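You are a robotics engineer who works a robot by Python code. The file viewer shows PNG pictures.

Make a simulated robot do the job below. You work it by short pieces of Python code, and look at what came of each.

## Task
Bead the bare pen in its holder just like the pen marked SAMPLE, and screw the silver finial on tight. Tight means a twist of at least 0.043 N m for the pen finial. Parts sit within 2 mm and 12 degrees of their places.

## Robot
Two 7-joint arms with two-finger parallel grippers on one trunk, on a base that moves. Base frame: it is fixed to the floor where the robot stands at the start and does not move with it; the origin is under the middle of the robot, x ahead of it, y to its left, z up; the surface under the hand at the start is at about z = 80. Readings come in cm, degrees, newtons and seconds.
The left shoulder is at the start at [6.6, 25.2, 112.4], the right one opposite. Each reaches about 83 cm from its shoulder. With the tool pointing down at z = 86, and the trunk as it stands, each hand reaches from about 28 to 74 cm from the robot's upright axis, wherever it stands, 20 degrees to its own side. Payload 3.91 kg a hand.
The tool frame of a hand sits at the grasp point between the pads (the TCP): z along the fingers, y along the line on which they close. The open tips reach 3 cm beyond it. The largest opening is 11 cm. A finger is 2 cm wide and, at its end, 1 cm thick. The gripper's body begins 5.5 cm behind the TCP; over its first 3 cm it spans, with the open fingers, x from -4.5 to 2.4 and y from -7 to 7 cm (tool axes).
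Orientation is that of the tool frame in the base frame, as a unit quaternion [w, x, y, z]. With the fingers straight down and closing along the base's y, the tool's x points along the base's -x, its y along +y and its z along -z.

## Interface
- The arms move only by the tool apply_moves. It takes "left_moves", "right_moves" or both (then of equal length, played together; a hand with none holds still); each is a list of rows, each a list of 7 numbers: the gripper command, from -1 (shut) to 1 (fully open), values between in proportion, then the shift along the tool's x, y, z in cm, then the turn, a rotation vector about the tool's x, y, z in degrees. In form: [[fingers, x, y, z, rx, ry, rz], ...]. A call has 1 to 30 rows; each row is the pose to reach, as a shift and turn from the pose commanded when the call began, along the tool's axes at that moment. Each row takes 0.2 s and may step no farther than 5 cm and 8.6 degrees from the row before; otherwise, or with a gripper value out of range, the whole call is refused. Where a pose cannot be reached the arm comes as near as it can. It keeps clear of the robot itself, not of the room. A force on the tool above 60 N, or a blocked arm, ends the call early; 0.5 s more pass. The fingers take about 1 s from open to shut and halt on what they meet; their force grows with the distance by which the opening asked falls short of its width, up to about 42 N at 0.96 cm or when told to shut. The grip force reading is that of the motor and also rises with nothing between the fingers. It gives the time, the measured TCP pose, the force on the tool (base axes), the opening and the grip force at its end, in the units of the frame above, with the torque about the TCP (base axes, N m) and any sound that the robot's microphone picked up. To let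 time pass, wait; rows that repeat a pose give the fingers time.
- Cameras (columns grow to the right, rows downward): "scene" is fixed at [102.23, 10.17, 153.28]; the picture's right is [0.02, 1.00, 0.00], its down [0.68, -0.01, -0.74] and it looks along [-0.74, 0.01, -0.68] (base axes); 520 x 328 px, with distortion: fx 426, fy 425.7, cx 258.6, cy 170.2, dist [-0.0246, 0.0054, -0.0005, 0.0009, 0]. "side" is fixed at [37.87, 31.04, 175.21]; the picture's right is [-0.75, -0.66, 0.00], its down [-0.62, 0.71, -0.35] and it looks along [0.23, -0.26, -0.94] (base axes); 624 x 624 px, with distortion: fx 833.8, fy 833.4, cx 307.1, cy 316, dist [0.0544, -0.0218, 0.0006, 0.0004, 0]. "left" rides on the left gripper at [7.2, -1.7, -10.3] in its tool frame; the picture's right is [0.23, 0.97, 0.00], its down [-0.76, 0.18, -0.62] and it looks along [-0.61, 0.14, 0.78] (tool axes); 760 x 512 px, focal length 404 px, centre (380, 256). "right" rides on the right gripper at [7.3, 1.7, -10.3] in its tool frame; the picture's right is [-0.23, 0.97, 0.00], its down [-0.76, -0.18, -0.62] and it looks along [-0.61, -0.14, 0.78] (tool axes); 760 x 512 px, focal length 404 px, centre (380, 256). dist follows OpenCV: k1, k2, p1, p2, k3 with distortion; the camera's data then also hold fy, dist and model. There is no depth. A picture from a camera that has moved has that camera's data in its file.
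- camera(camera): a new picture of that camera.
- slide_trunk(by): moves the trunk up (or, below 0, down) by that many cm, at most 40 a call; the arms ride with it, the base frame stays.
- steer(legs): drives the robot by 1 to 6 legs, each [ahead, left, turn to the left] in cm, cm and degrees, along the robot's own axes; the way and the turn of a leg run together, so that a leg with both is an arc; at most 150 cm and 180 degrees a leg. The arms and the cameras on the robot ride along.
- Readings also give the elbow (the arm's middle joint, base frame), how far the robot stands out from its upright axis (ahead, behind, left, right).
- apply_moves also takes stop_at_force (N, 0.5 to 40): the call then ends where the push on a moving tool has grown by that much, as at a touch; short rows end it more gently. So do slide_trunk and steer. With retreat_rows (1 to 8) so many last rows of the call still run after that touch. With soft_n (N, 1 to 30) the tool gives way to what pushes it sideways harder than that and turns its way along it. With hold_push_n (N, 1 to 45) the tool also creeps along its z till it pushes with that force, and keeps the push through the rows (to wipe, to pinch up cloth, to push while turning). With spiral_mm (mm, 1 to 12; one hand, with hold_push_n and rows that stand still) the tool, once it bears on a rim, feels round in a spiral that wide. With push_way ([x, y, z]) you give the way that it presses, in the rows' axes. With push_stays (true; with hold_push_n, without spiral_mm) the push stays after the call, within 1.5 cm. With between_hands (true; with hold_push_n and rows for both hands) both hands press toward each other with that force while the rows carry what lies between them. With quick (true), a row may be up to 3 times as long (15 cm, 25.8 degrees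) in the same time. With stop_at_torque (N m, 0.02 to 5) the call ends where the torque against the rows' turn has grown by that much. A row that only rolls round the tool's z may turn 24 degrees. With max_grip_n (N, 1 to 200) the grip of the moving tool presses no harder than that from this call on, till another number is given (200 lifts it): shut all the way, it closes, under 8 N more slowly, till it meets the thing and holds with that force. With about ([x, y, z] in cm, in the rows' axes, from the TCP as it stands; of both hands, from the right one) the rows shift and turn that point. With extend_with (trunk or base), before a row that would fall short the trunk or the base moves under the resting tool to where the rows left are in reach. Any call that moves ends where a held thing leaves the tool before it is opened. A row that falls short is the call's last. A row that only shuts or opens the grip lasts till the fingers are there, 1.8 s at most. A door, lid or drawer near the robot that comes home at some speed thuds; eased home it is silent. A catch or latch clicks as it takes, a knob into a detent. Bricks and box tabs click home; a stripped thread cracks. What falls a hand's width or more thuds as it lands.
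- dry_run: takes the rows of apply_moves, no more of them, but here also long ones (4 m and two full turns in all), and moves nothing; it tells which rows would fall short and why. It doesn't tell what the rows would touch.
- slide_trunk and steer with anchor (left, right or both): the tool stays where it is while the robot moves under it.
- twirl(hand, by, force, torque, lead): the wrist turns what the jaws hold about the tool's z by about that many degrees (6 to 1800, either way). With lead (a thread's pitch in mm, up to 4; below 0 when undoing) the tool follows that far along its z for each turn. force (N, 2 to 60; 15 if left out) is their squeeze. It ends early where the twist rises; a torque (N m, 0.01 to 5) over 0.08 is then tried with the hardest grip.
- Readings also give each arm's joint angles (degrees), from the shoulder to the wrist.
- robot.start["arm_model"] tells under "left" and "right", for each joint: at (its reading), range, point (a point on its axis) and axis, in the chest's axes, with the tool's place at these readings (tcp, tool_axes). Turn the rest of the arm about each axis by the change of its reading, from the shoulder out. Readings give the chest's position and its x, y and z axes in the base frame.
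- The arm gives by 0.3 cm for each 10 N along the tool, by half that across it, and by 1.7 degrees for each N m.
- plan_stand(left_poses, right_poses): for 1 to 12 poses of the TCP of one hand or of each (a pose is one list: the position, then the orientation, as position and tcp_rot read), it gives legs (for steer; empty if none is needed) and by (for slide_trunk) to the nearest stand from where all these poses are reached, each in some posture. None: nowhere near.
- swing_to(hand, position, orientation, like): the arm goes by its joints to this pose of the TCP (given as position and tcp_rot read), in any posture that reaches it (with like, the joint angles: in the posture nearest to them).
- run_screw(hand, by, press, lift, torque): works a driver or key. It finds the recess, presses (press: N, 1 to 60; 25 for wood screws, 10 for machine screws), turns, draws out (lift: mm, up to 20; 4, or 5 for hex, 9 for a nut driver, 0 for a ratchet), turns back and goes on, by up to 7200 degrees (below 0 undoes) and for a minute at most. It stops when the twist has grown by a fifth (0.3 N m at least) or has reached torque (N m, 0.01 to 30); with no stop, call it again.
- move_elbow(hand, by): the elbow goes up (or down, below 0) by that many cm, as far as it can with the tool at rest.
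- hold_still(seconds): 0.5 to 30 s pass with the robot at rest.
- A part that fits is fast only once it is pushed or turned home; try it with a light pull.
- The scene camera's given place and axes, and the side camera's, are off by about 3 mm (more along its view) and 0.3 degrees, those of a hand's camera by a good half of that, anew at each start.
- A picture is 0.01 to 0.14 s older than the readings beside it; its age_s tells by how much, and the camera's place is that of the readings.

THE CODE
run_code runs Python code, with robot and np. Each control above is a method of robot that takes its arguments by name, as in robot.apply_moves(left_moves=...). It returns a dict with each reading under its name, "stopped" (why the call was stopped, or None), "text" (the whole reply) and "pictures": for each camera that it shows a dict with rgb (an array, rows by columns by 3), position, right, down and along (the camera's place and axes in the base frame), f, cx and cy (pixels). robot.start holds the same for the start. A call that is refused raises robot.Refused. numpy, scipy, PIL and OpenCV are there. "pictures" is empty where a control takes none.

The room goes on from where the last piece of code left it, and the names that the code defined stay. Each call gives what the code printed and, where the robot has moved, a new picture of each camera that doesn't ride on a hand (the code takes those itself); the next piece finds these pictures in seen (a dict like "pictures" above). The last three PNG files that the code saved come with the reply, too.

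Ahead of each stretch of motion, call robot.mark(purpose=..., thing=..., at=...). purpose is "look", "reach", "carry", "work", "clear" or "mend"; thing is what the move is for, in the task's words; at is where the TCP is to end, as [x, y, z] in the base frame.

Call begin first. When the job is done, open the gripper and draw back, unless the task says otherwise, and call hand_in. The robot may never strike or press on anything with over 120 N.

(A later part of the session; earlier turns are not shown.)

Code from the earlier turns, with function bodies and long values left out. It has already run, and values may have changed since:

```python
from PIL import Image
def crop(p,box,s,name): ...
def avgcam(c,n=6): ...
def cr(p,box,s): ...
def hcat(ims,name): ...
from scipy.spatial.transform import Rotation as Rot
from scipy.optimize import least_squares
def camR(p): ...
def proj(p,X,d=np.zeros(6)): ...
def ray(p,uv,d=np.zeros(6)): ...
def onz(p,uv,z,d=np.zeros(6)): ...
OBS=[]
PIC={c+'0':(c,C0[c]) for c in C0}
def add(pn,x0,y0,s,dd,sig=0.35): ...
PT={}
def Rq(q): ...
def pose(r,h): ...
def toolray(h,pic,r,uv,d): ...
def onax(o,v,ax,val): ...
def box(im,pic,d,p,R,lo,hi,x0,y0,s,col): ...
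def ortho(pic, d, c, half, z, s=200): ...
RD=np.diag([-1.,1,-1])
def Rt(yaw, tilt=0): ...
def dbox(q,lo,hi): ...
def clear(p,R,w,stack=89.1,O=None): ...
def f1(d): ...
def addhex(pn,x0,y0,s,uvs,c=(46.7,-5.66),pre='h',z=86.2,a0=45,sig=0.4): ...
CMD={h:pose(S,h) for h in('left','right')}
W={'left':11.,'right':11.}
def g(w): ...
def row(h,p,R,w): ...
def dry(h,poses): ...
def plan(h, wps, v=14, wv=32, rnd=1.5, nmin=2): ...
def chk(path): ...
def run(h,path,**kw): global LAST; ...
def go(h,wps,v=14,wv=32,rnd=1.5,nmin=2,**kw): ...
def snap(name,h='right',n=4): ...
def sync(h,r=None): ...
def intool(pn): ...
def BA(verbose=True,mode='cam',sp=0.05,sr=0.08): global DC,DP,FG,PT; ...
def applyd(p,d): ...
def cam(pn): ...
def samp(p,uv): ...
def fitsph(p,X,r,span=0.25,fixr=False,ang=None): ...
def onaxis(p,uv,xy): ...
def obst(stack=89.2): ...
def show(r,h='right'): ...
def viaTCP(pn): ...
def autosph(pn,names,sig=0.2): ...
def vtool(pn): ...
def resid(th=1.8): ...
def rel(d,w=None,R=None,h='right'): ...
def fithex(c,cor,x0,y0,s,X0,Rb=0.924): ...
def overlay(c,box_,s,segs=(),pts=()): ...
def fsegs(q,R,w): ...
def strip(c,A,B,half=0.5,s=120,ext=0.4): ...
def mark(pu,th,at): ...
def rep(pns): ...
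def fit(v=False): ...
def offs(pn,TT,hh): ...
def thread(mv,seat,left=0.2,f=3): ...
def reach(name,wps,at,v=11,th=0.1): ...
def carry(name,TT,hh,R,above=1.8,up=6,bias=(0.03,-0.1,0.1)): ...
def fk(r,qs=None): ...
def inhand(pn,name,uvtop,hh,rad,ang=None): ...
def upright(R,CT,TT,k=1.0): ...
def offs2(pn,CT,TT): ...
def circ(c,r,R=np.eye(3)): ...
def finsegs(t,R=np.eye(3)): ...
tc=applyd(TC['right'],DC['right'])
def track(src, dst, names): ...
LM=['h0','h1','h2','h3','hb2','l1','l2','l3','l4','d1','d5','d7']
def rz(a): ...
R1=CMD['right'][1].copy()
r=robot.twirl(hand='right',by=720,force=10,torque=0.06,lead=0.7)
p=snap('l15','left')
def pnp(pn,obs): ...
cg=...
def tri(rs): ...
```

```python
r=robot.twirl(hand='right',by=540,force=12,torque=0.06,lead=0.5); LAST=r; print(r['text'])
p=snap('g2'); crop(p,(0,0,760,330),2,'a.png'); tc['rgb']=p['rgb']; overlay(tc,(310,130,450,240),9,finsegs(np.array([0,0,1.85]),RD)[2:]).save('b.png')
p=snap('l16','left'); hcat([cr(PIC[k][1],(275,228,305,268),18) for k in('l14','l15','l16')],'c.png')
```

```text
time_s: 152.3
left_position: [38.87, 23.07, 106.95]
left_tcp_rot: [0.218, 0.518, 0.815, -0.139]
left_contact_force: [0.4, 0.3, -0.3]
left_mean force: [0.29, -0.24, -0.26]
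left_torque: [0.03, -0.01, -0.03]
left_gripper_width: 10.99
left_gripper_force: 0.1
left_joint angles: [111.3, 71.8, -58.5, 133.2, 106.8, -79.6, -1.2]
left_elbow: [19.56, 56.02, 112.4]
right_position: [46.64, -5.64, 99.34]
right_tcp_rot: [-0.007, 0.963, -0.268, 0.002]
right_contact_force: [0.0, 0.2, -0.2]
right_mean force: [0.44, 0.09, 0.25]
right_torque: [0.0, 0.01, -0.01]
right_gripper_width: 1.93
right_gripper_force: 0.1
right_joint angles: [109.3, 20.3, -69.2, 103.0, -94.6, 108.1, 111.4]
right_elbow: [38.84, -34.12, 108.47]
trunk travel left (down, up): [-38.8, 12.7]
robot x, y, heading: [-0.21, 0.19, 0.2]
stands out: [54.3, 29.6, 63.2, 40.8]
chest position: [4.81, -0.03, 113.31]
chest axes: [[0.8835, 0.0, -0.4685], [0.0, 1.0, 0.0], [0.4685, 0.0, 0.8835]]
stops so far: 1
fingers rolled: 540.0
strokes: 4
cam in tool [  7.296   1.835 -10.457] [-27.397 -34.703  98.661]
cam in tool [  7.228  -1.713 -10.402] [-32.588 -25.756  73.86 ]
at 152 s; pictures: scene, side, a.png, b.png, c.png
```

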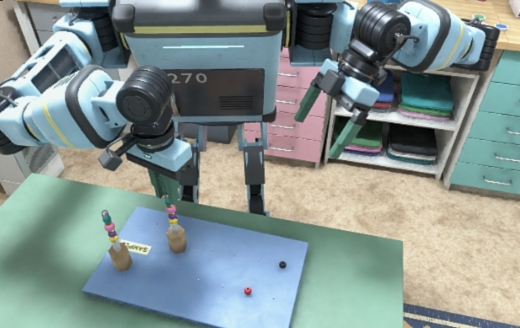

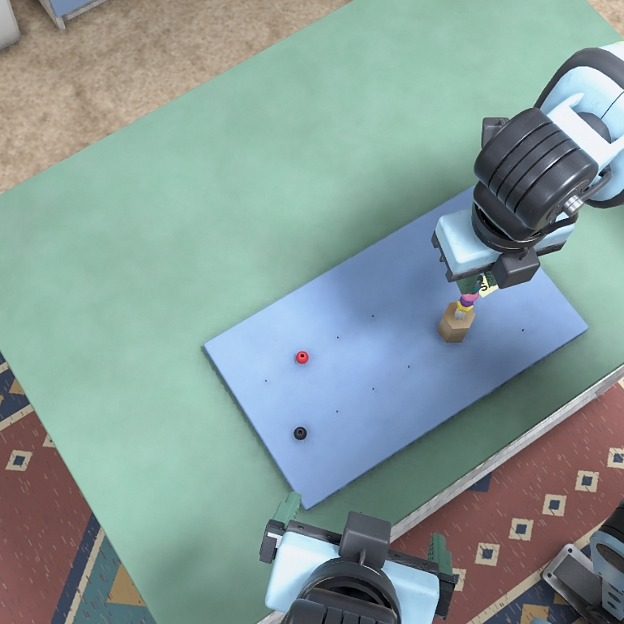

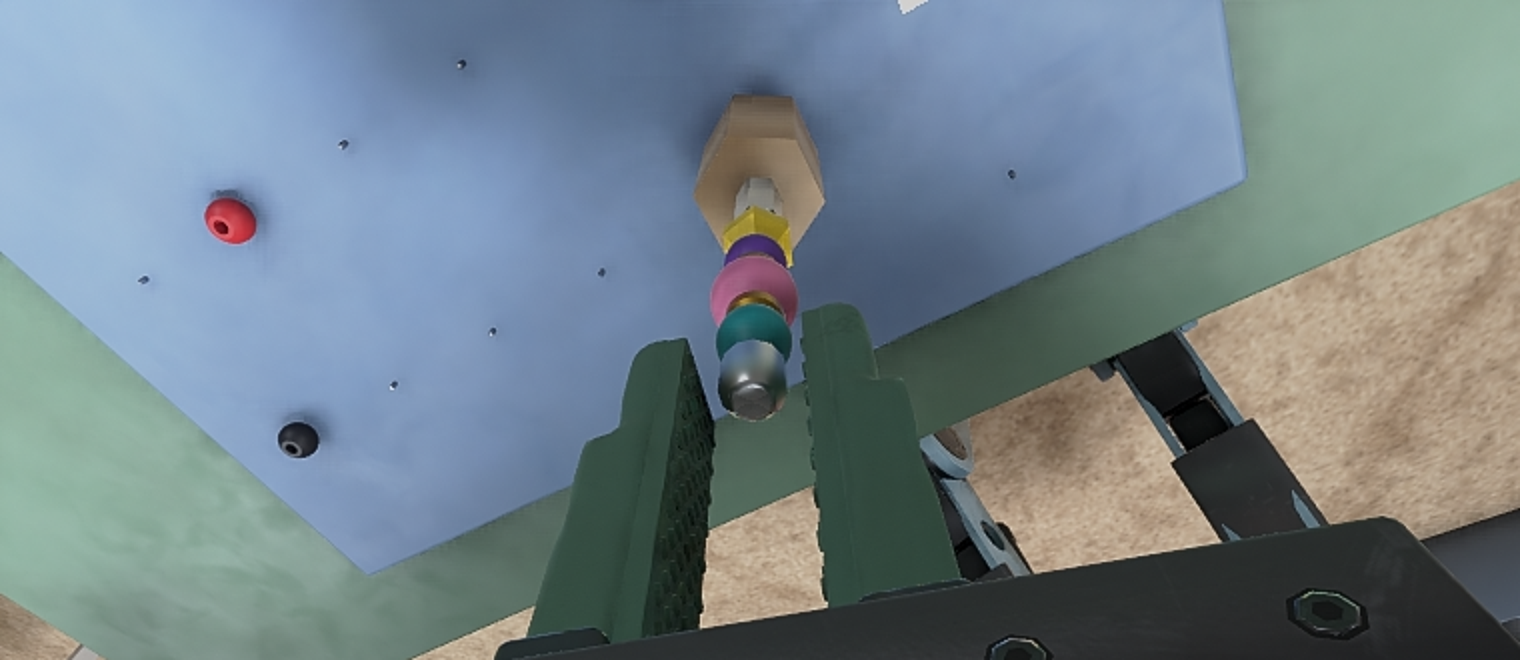

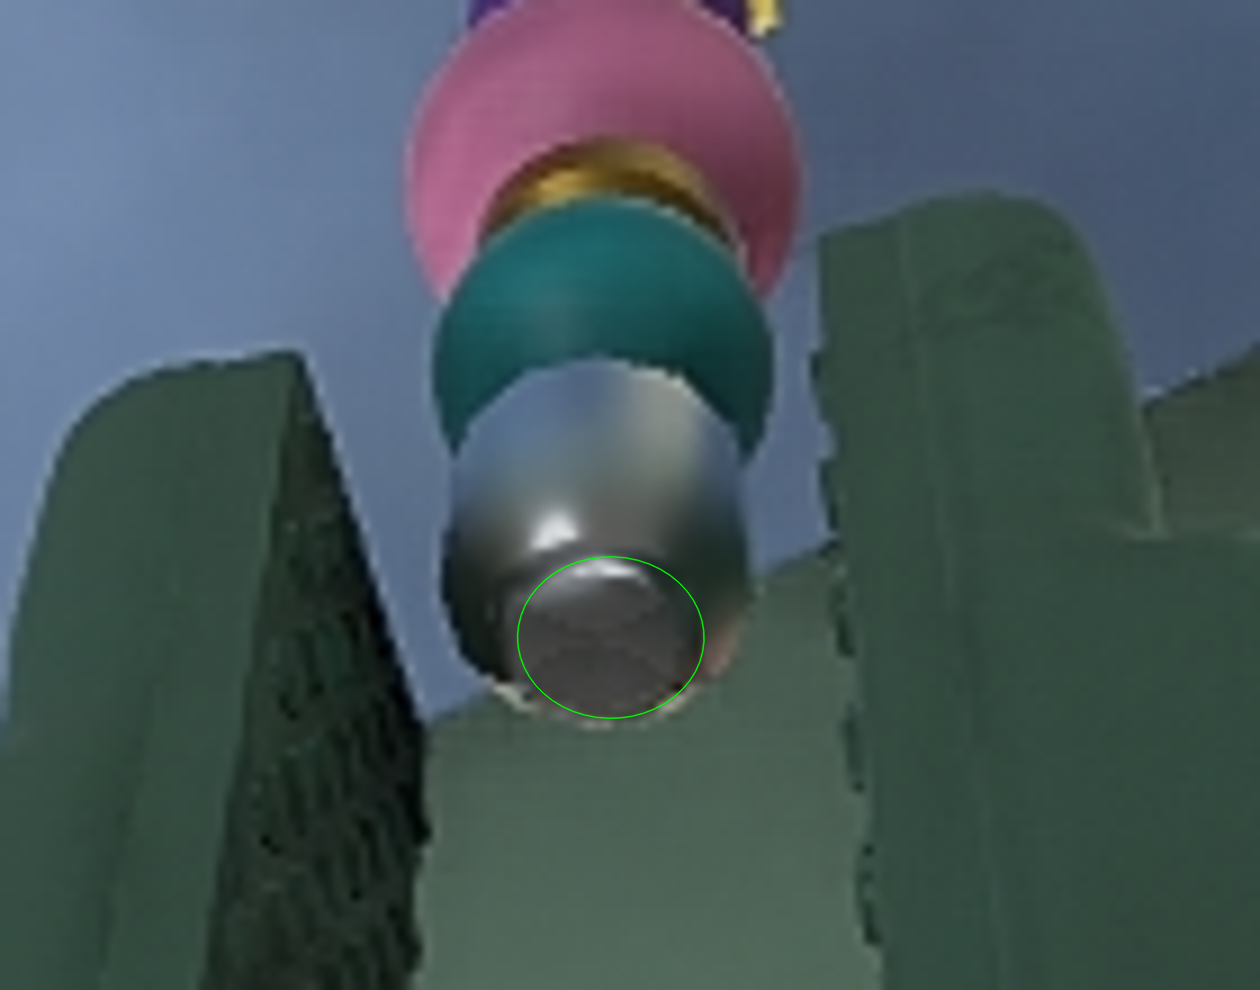

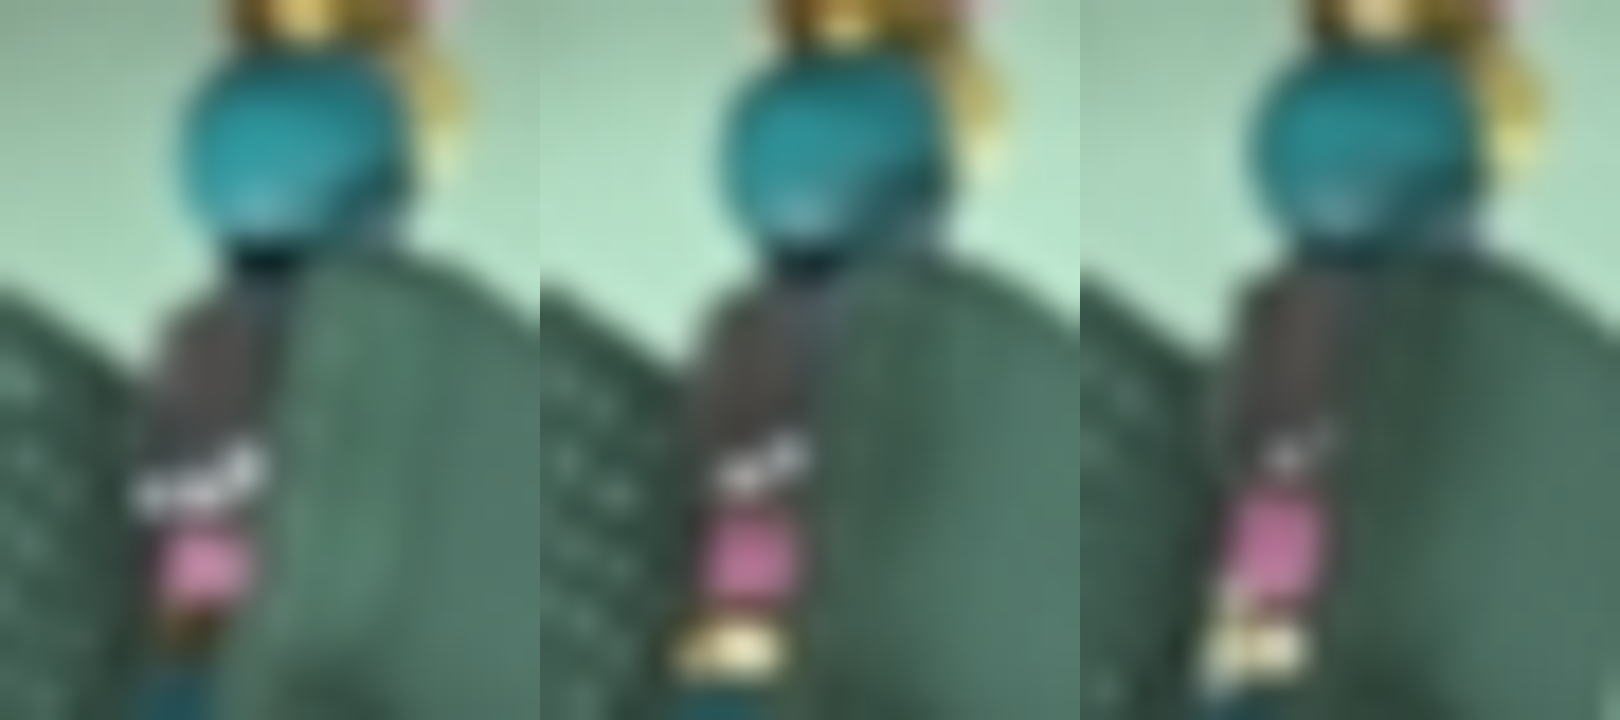

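```python
cg=pnp('g2',{k:np.array(v)/2 for k,v in dict(d1=(1011.5,174.5),d2=(602,272.5),d3=(492,332),d4=(393,385.5),d5=(461.5,64.5),d7=(343.5,144.5),d6=(143.5,280),red=(230.5,220),black=(298.5,440),h5=(726,137),h4=(798,139),h0=(694,196),h3=(826,202)).items()})
print('now',onaxis(cg,np.array([310+595/9,130+641/9]),PT['rodt'][:2]),vtool('g2')[0],vtool('g2')[1][:,2])
for pn in('f9','g1','g2'):
    for n,z,rad,ang in(('teal',95.36,.745,np.arange(-180,0,4)),('pink',93.31,.945,np.arange(-190,10,4))):
        Y,uv,rr,e=fitsph(cam(pn),np.array([46.67,-5.577,z]),rad,0.16,ang=ang,fixr=True); print(pn,n,onz(cam(pn),uv,z),round(e,4))
for pn,uv in(('f9',(620,647)),('g1',(614,633)),('g2',(595,641))):
    print(pn,[onz(cam(pn),np.array([310+uv[0]/9,130+uv[1]/9]),z) for z in(97.55,97.45,97.35)])
hcat([cr(PIC[k][1],(355,160,400,215),13) for k in('f9','g1','g2')],'a.png')
```

```text
g2 [-0.002 -0.019  0.001  0.05   0.04  -0.014] 2.9910272280307026
now [46.687 -5.569 97.425] [46.652 -5.66  99.32 ] [ 0.008  0.013 -1.   ]
f9 teal [46.653 -5.581 95.36 ] 0.0058
f9 pink [46.669 -5.567 93.31 ] 0.0057
g1 teal [46.753 -5.653 95.36 ] 0.0095
g1 pink [46.729 -5.588 93.31 ] 0.0078
g2 teal [46.745 -5.627 95.36 ] 0.0079
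g2 pink [46.731 -5.552 93.31 ] 0.0075
f9 [array([46.676, -5.611, 97.55 ]), array([46.72 , -5.652, 97.45 ]), array([46.763, -5.693, 97.35 ])]
g1 [array([46.718, -5.61 , 97.55 ]), array([46.675, -5.568, 97.45 ]), array([46.632, -5.526, 97.35 ])]
g2 [array([46.74 , -5.624, 97.55 ]), array([46.698, -5.58 , 97.45 ]), array([46.656, -5.536, 97.35 ])]
at 152 s; pictures: a.png
```

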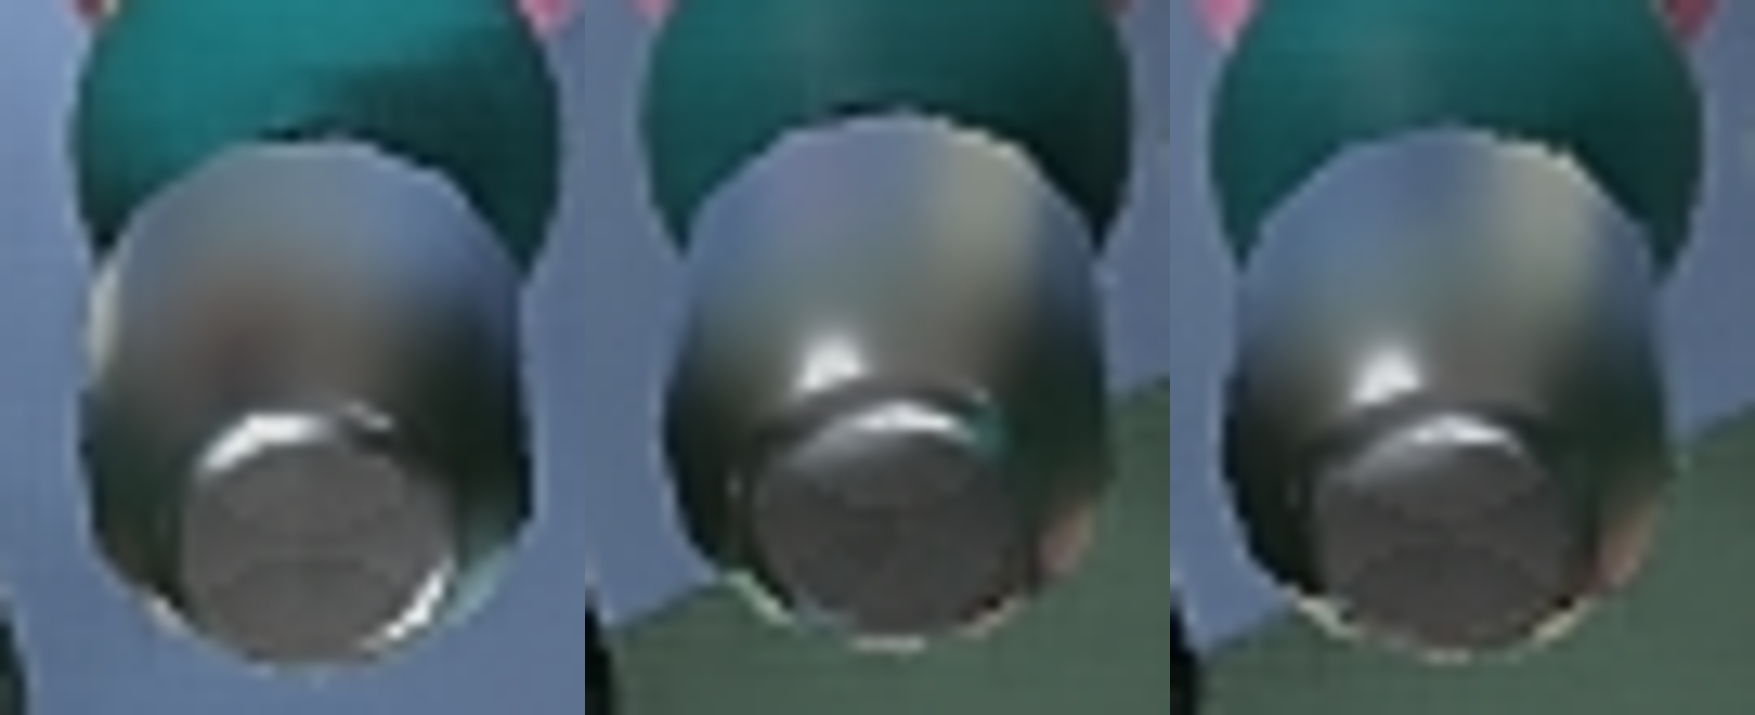

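```python
q,R=vtool('g2'); CMD['right']=(q,pose(LAST,'right')[1]); W['right']=1.95
R1=CMD['right'][1].copy(); yaw0=np.degrees(np.arctan2(-R1[1,0],-R1[0,0])); print(yaw0)
dp_=np.array([46.68,-5.57,99.28])-q
path=[rel(dp_*min(1,a/60),1.95,Rt(yaw0+a)) for a in (8,25,47,69,91,113,135,157,172,180)]
path[0]=rel(dp_*0.1,1.95,Rt(yaw0+7)); path=[(a,b_,w) for a,b_,w in path]
d=robot.dry_run(right_moves=[row('right',*q) for q in path]); print(d['text'])
mark('work','silver finial',path[-1][0])
r=run('right',path)
r=run('right',[rel([0,0,0],0)],max_grip_n=12)
snap('g3',n=8)
R2=CMD['right'][1].copy()
r=run('right',[rel([0,0,-0.05*a/360],0,R2@rz(a)) for a in np.arange(5,151,5)],stop_at_torque=0.055)
print('turned',np.degrees(Rot.from_matrix(R2.T@pose(r,'right')[1]).as_rotvec()))
snap('g4',n=8)
def enh(k):
    a=np.array(cr(PIC[k][1],(362,185,394,217),18)).astype(float).mean(2); c=a[200:380,200:380]; return Image.fromarray(np.clip(128+(a-c.mean())*10,0,255).astype(np.uint8)).convert('RGB')
hcat([cr(PIC[k][1],(340,140,420,220),9) for k in('g3','g4')],'a.png');hcat([enh(k) for k in('g3','g4')],'b.png')
```

```text
148.89650844643214
every row is in reach
t 154.7 stop None pos [46.67 -5.61 99.34] err [-0.01 -0.04  0.06] rerr [ 0.    0.   -0.11] F [0.0, 0.7, 0.5] T [-0.02, -0.02, 0.01] w 1.93 0.1
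  > right joints allow a turn about the tool's z of: [240.0, -100.0]
t 155.8 stop None pos [46.67 -5.61 99.34] err [-0.01 -0.04  0.06] rerr [0. 0. 0.] F [-0.1, 0.3, 0.0] T [0.0, -0.01, 0.02] w 1.14 16.2
  > right joints allow a turn about the tool's z of: [240.0, -100.0]
cam in tool [  7.269   1.711 -10.49 ] [-27.34  -34.411  98.697]
t 158.4 stop stopped in row 8 (right hand): the torque grew by the amount asked; the commanded pose is now the measured one pos [46.53 -5.48 99.35] err [-0.15   0.09   0.091] rerr [  0.275   0.27  114.359] F [1.0, -0.7, 0.3] T [-0.01, 0.02, -0.02] w 1.14 16.6
  > right joints allow a turn about the tool's z of: [200.0, -140.0]
  > stopped in row 8 (right hand): the torque grew by the amount asked; the commanded pose is now the measured one
turned [ 0.287  0.162 35.641]
cam in tool [  7.14    1.819 -10.482] [-27.322 -34.471  98.919]
at 158 s; pictures: scene, side, a.png, b.png
```

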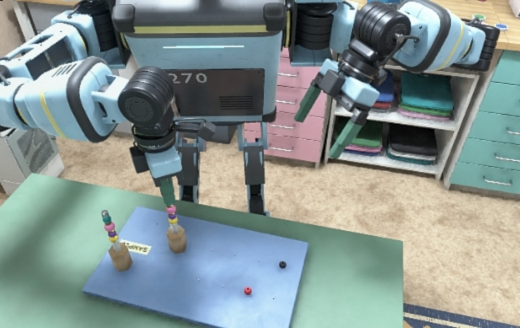

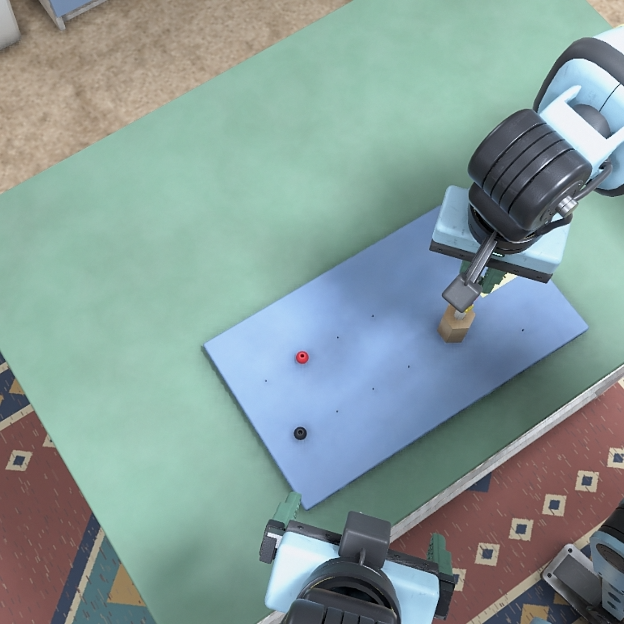

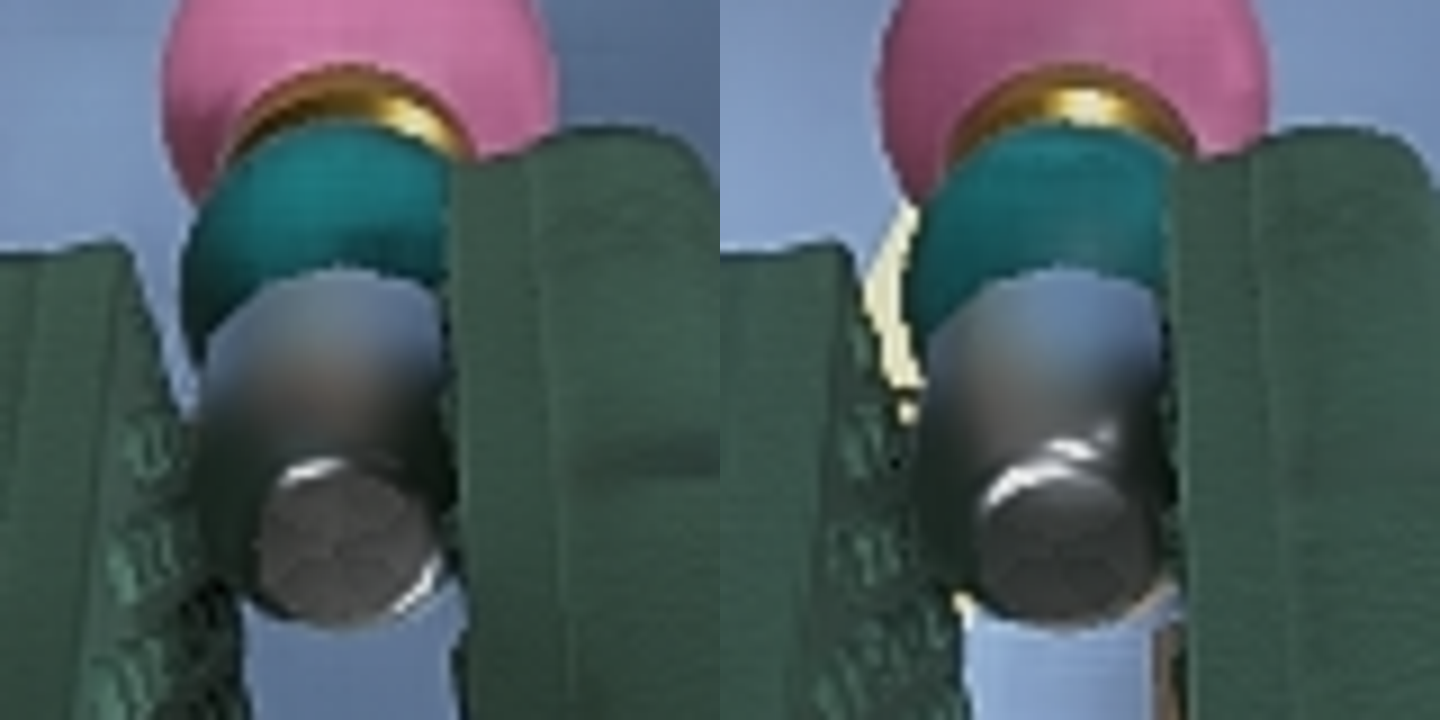

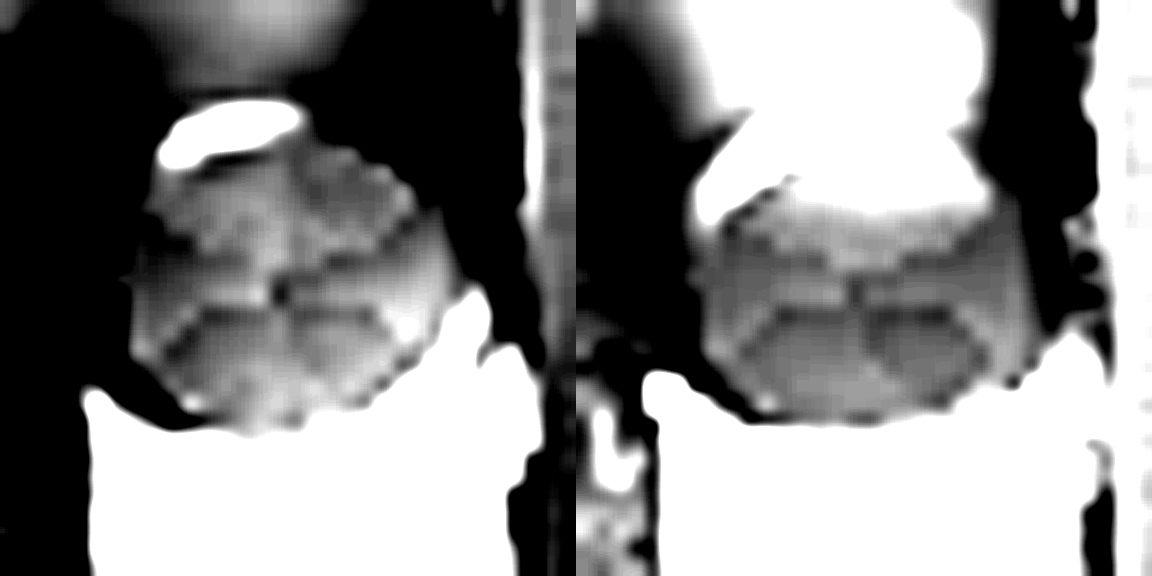

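```python
sync('right'); R3=CMD['right'][1].copy()
r=run('right',[rel([0,0,0],0,R3@rz(a)) for a in np.arange(1.5,25,1.5)],stop_at_torque=0.055)
print('turned',np.degrees(Rot.from_matrix(R3.T@pose(r,'right')[1]).as_rotvec()))
if r['stopped']: sync('right')
snap('g5',n=8)
hcat([cr(PIC[k][1],(320,20,440,220),5) for k in('g3','g4','g5')],'a.png');hcat([enh(k) for k in('g4','g5')],'b.png')
```

```text
t 161.2 stop stopped in row 6 (right hand): the torque grew by the amount asked; the commanded pose is now the measured one pos [46.55 -5.52 99.34] err [ 0.02 -0.04 -0.01] rerr [ 0.438  0.017 16.591] F [-0.1, 0.4, 0.2] T [0.01, 0.0, 0.06] w 1.14 16.8
  > right joints allow a turn about the tool's z of: [200.0, -140.0]
  > stopped in row 6 (right hand): the torque grew by the amount asked; the commanded pose is now the measured one
turned [-0.069  0.338  7.407]
cam in tool [  7.184   1.793 -10.503] [-27.399 -34.633  98.713]
at 161 s; pictures: scene, side, a.png, b.png
```

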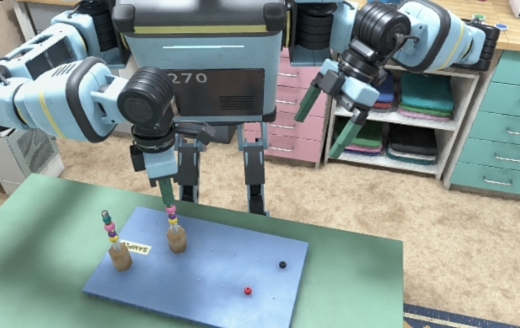

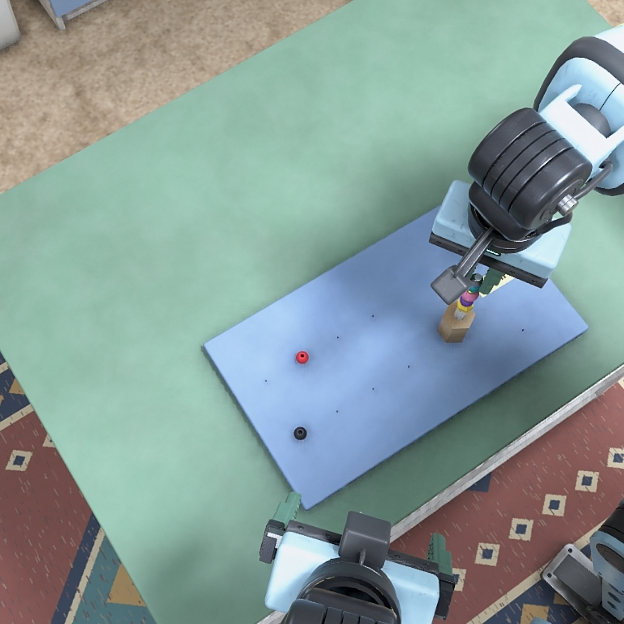

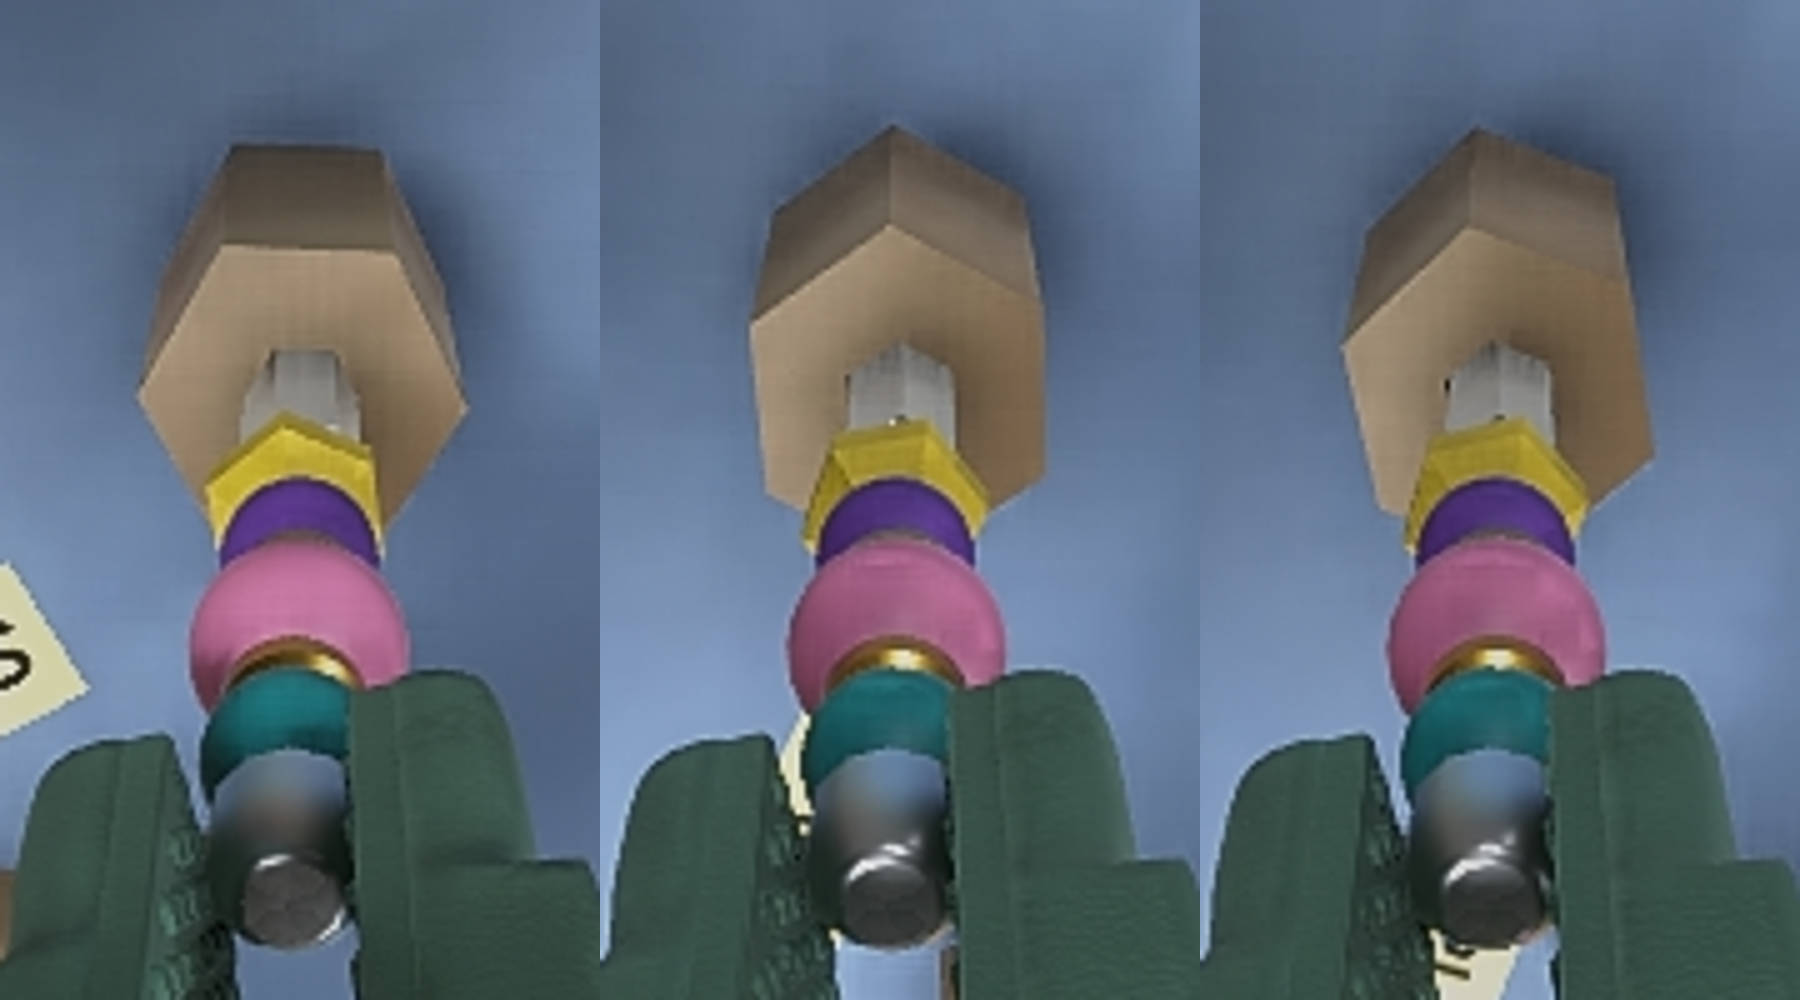

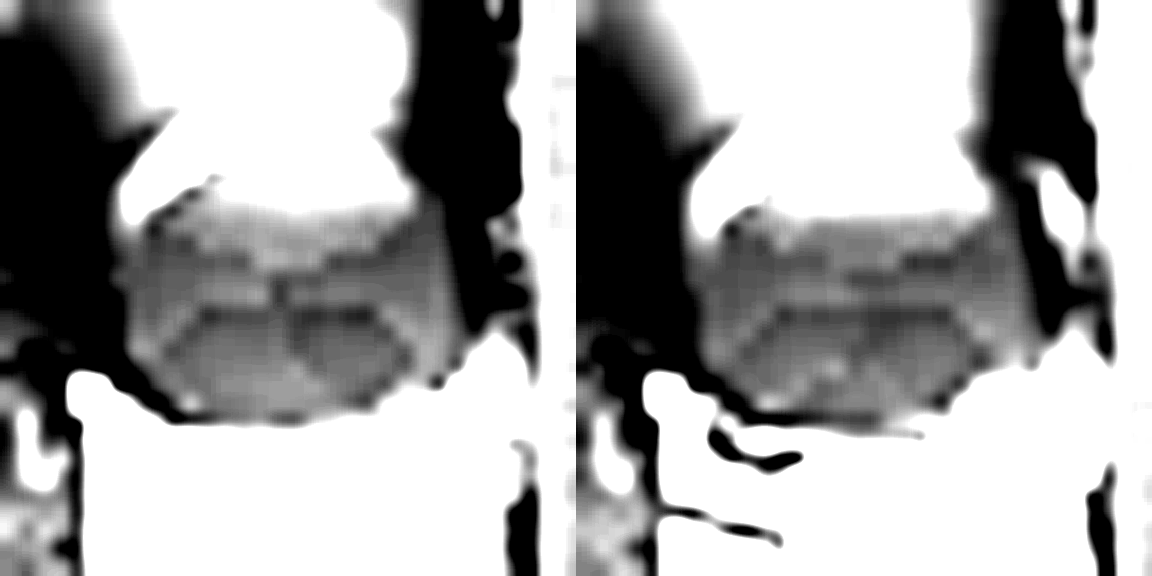

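```python
ts=[]
for i in range(6):
    r=robot.hold_still(seconds=0.5); ts.append(r['right_torque'][2])
print(ts,np.mean(ts),r['right_mean force'])
def bright(im): return Image.fromarray(np.clip(np.array(im)*1.3,0,255).astype(np.uint8))
hcat([bright(cr(PIC[k][1],(355,80,405,135),12)) for k in('g3','g4','g5')],'a.png')
```

```text
[0.1, 0.09, 0.09, 0.06, 0.04, 0.06] 0.07333333333333333 [0.14, 0.42, -0.06]
at 164 s; pictures: scene, side, a.png
```

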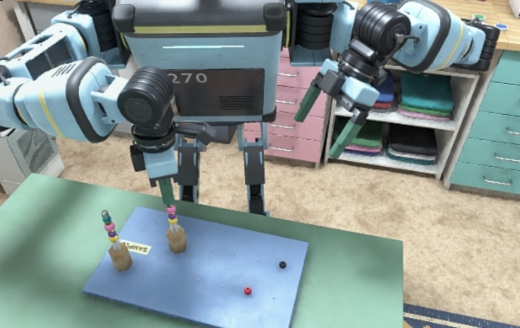

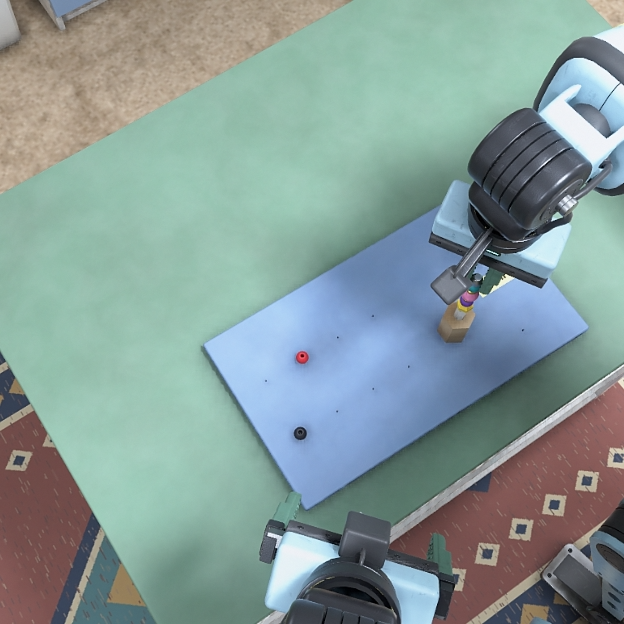

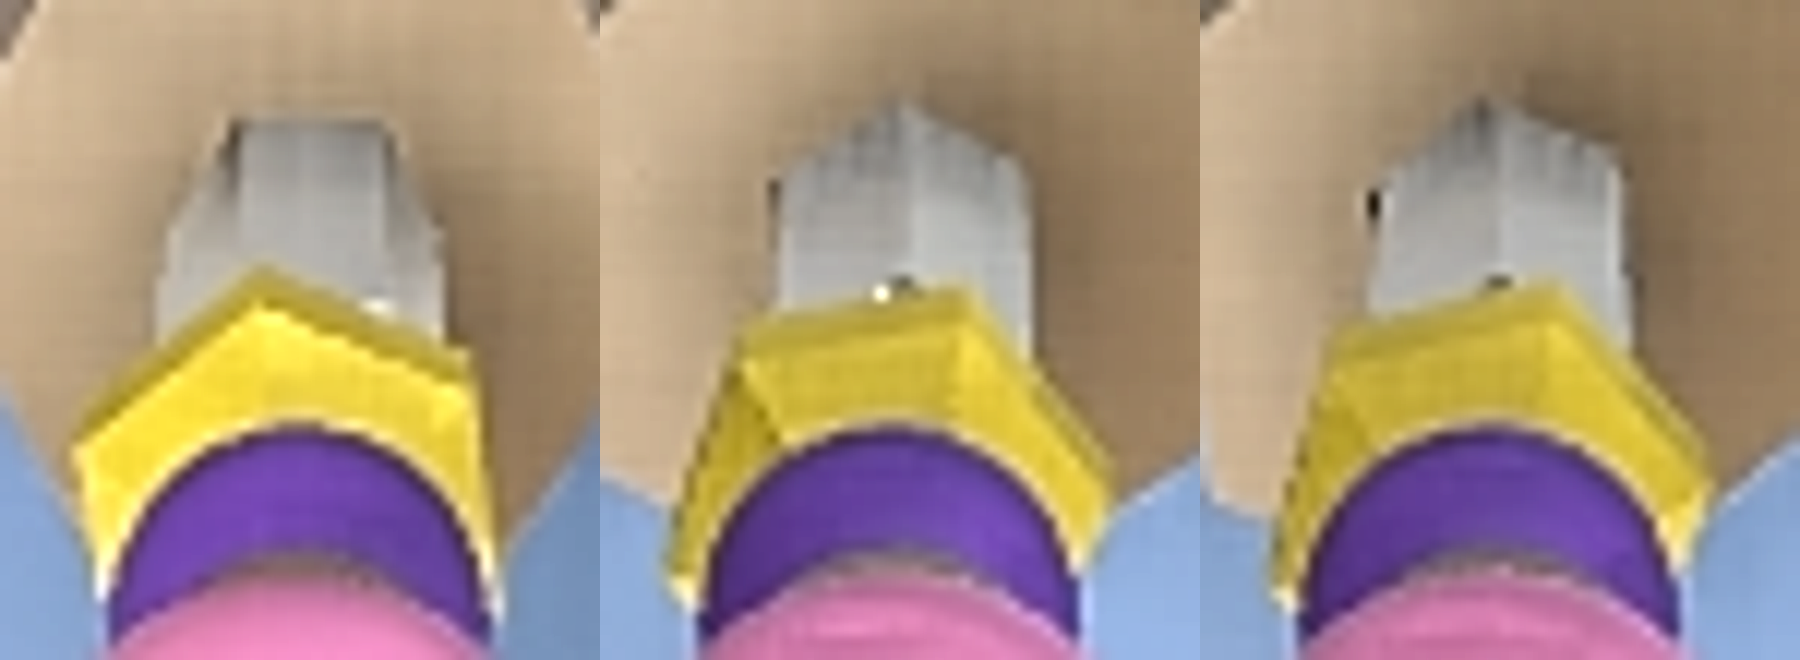

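```python
LAST=r; pe=CMD['right'][0]+[-2,-4,12]
mark('clear','silver finial',pe)
r=run('right',[rel([0,0,0],3.0)])
path=plan('right',[rel([0,0,5],4.5),(pe,CMD['right'][1],9)],v=11); print(chk(path[1:]))
d=robot.dry_run(right_moves=[row('right',*q) for q in path]); print(d['text'])
if 'every row' in d['text']: r=run('right',path)
snap('z1');snap('lz','left',8);snap('sz','side',6);snap('cz','scene',6)
hcat([cr(PIC['lz'][1],(260,150,335,295),7).rotate(180),cr(PIC['cz'][1],(90,180,200,280),9)],'a.png')
crop(PIC['sz'][1],(420,170,540,350),6,'b.png'); crop(PIC['z1'][1],(0,0,760,330),2,'c.png')
```

```text
t 164.8 stop None pos [46.55 -5.52 99.34] err [0. 0. 0.] rerr [-0.252  0.047  0.001] F [0.0, -1.0, 0.6] T [0.02, -0.01, 0.0] w 3.04 0.1
  > right joints allow a turn about the tool's z of: [200.0, -140.0]
{'body': 10.3, 'box': 10.6, 'fing': 2.3, 'fl': 14.3, 'cam': 13.7}
every row is in reach
t 167.1 stop None pos [ 44.66  -9.57 111.31] err [ 0.11 -0.05 -0.03] rerr [-0.069 -0.091  0.   ] F [0.6, 1.1, 0.3] T [-0.01, 0.01, 0.02] w 8.95 0.1
  > right joints allow a turn about the tool's z of: [210.0, -140.0]
cam in tool [  7.33    1.707 -10.441] [-27.527 -34.436  98.822]
cam in tool [  7.228  -1.713 -10.402] [-32.601 -25.757  73.865]
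at 167 s; pictures: scene, side, a.png, b.png, c.png
```

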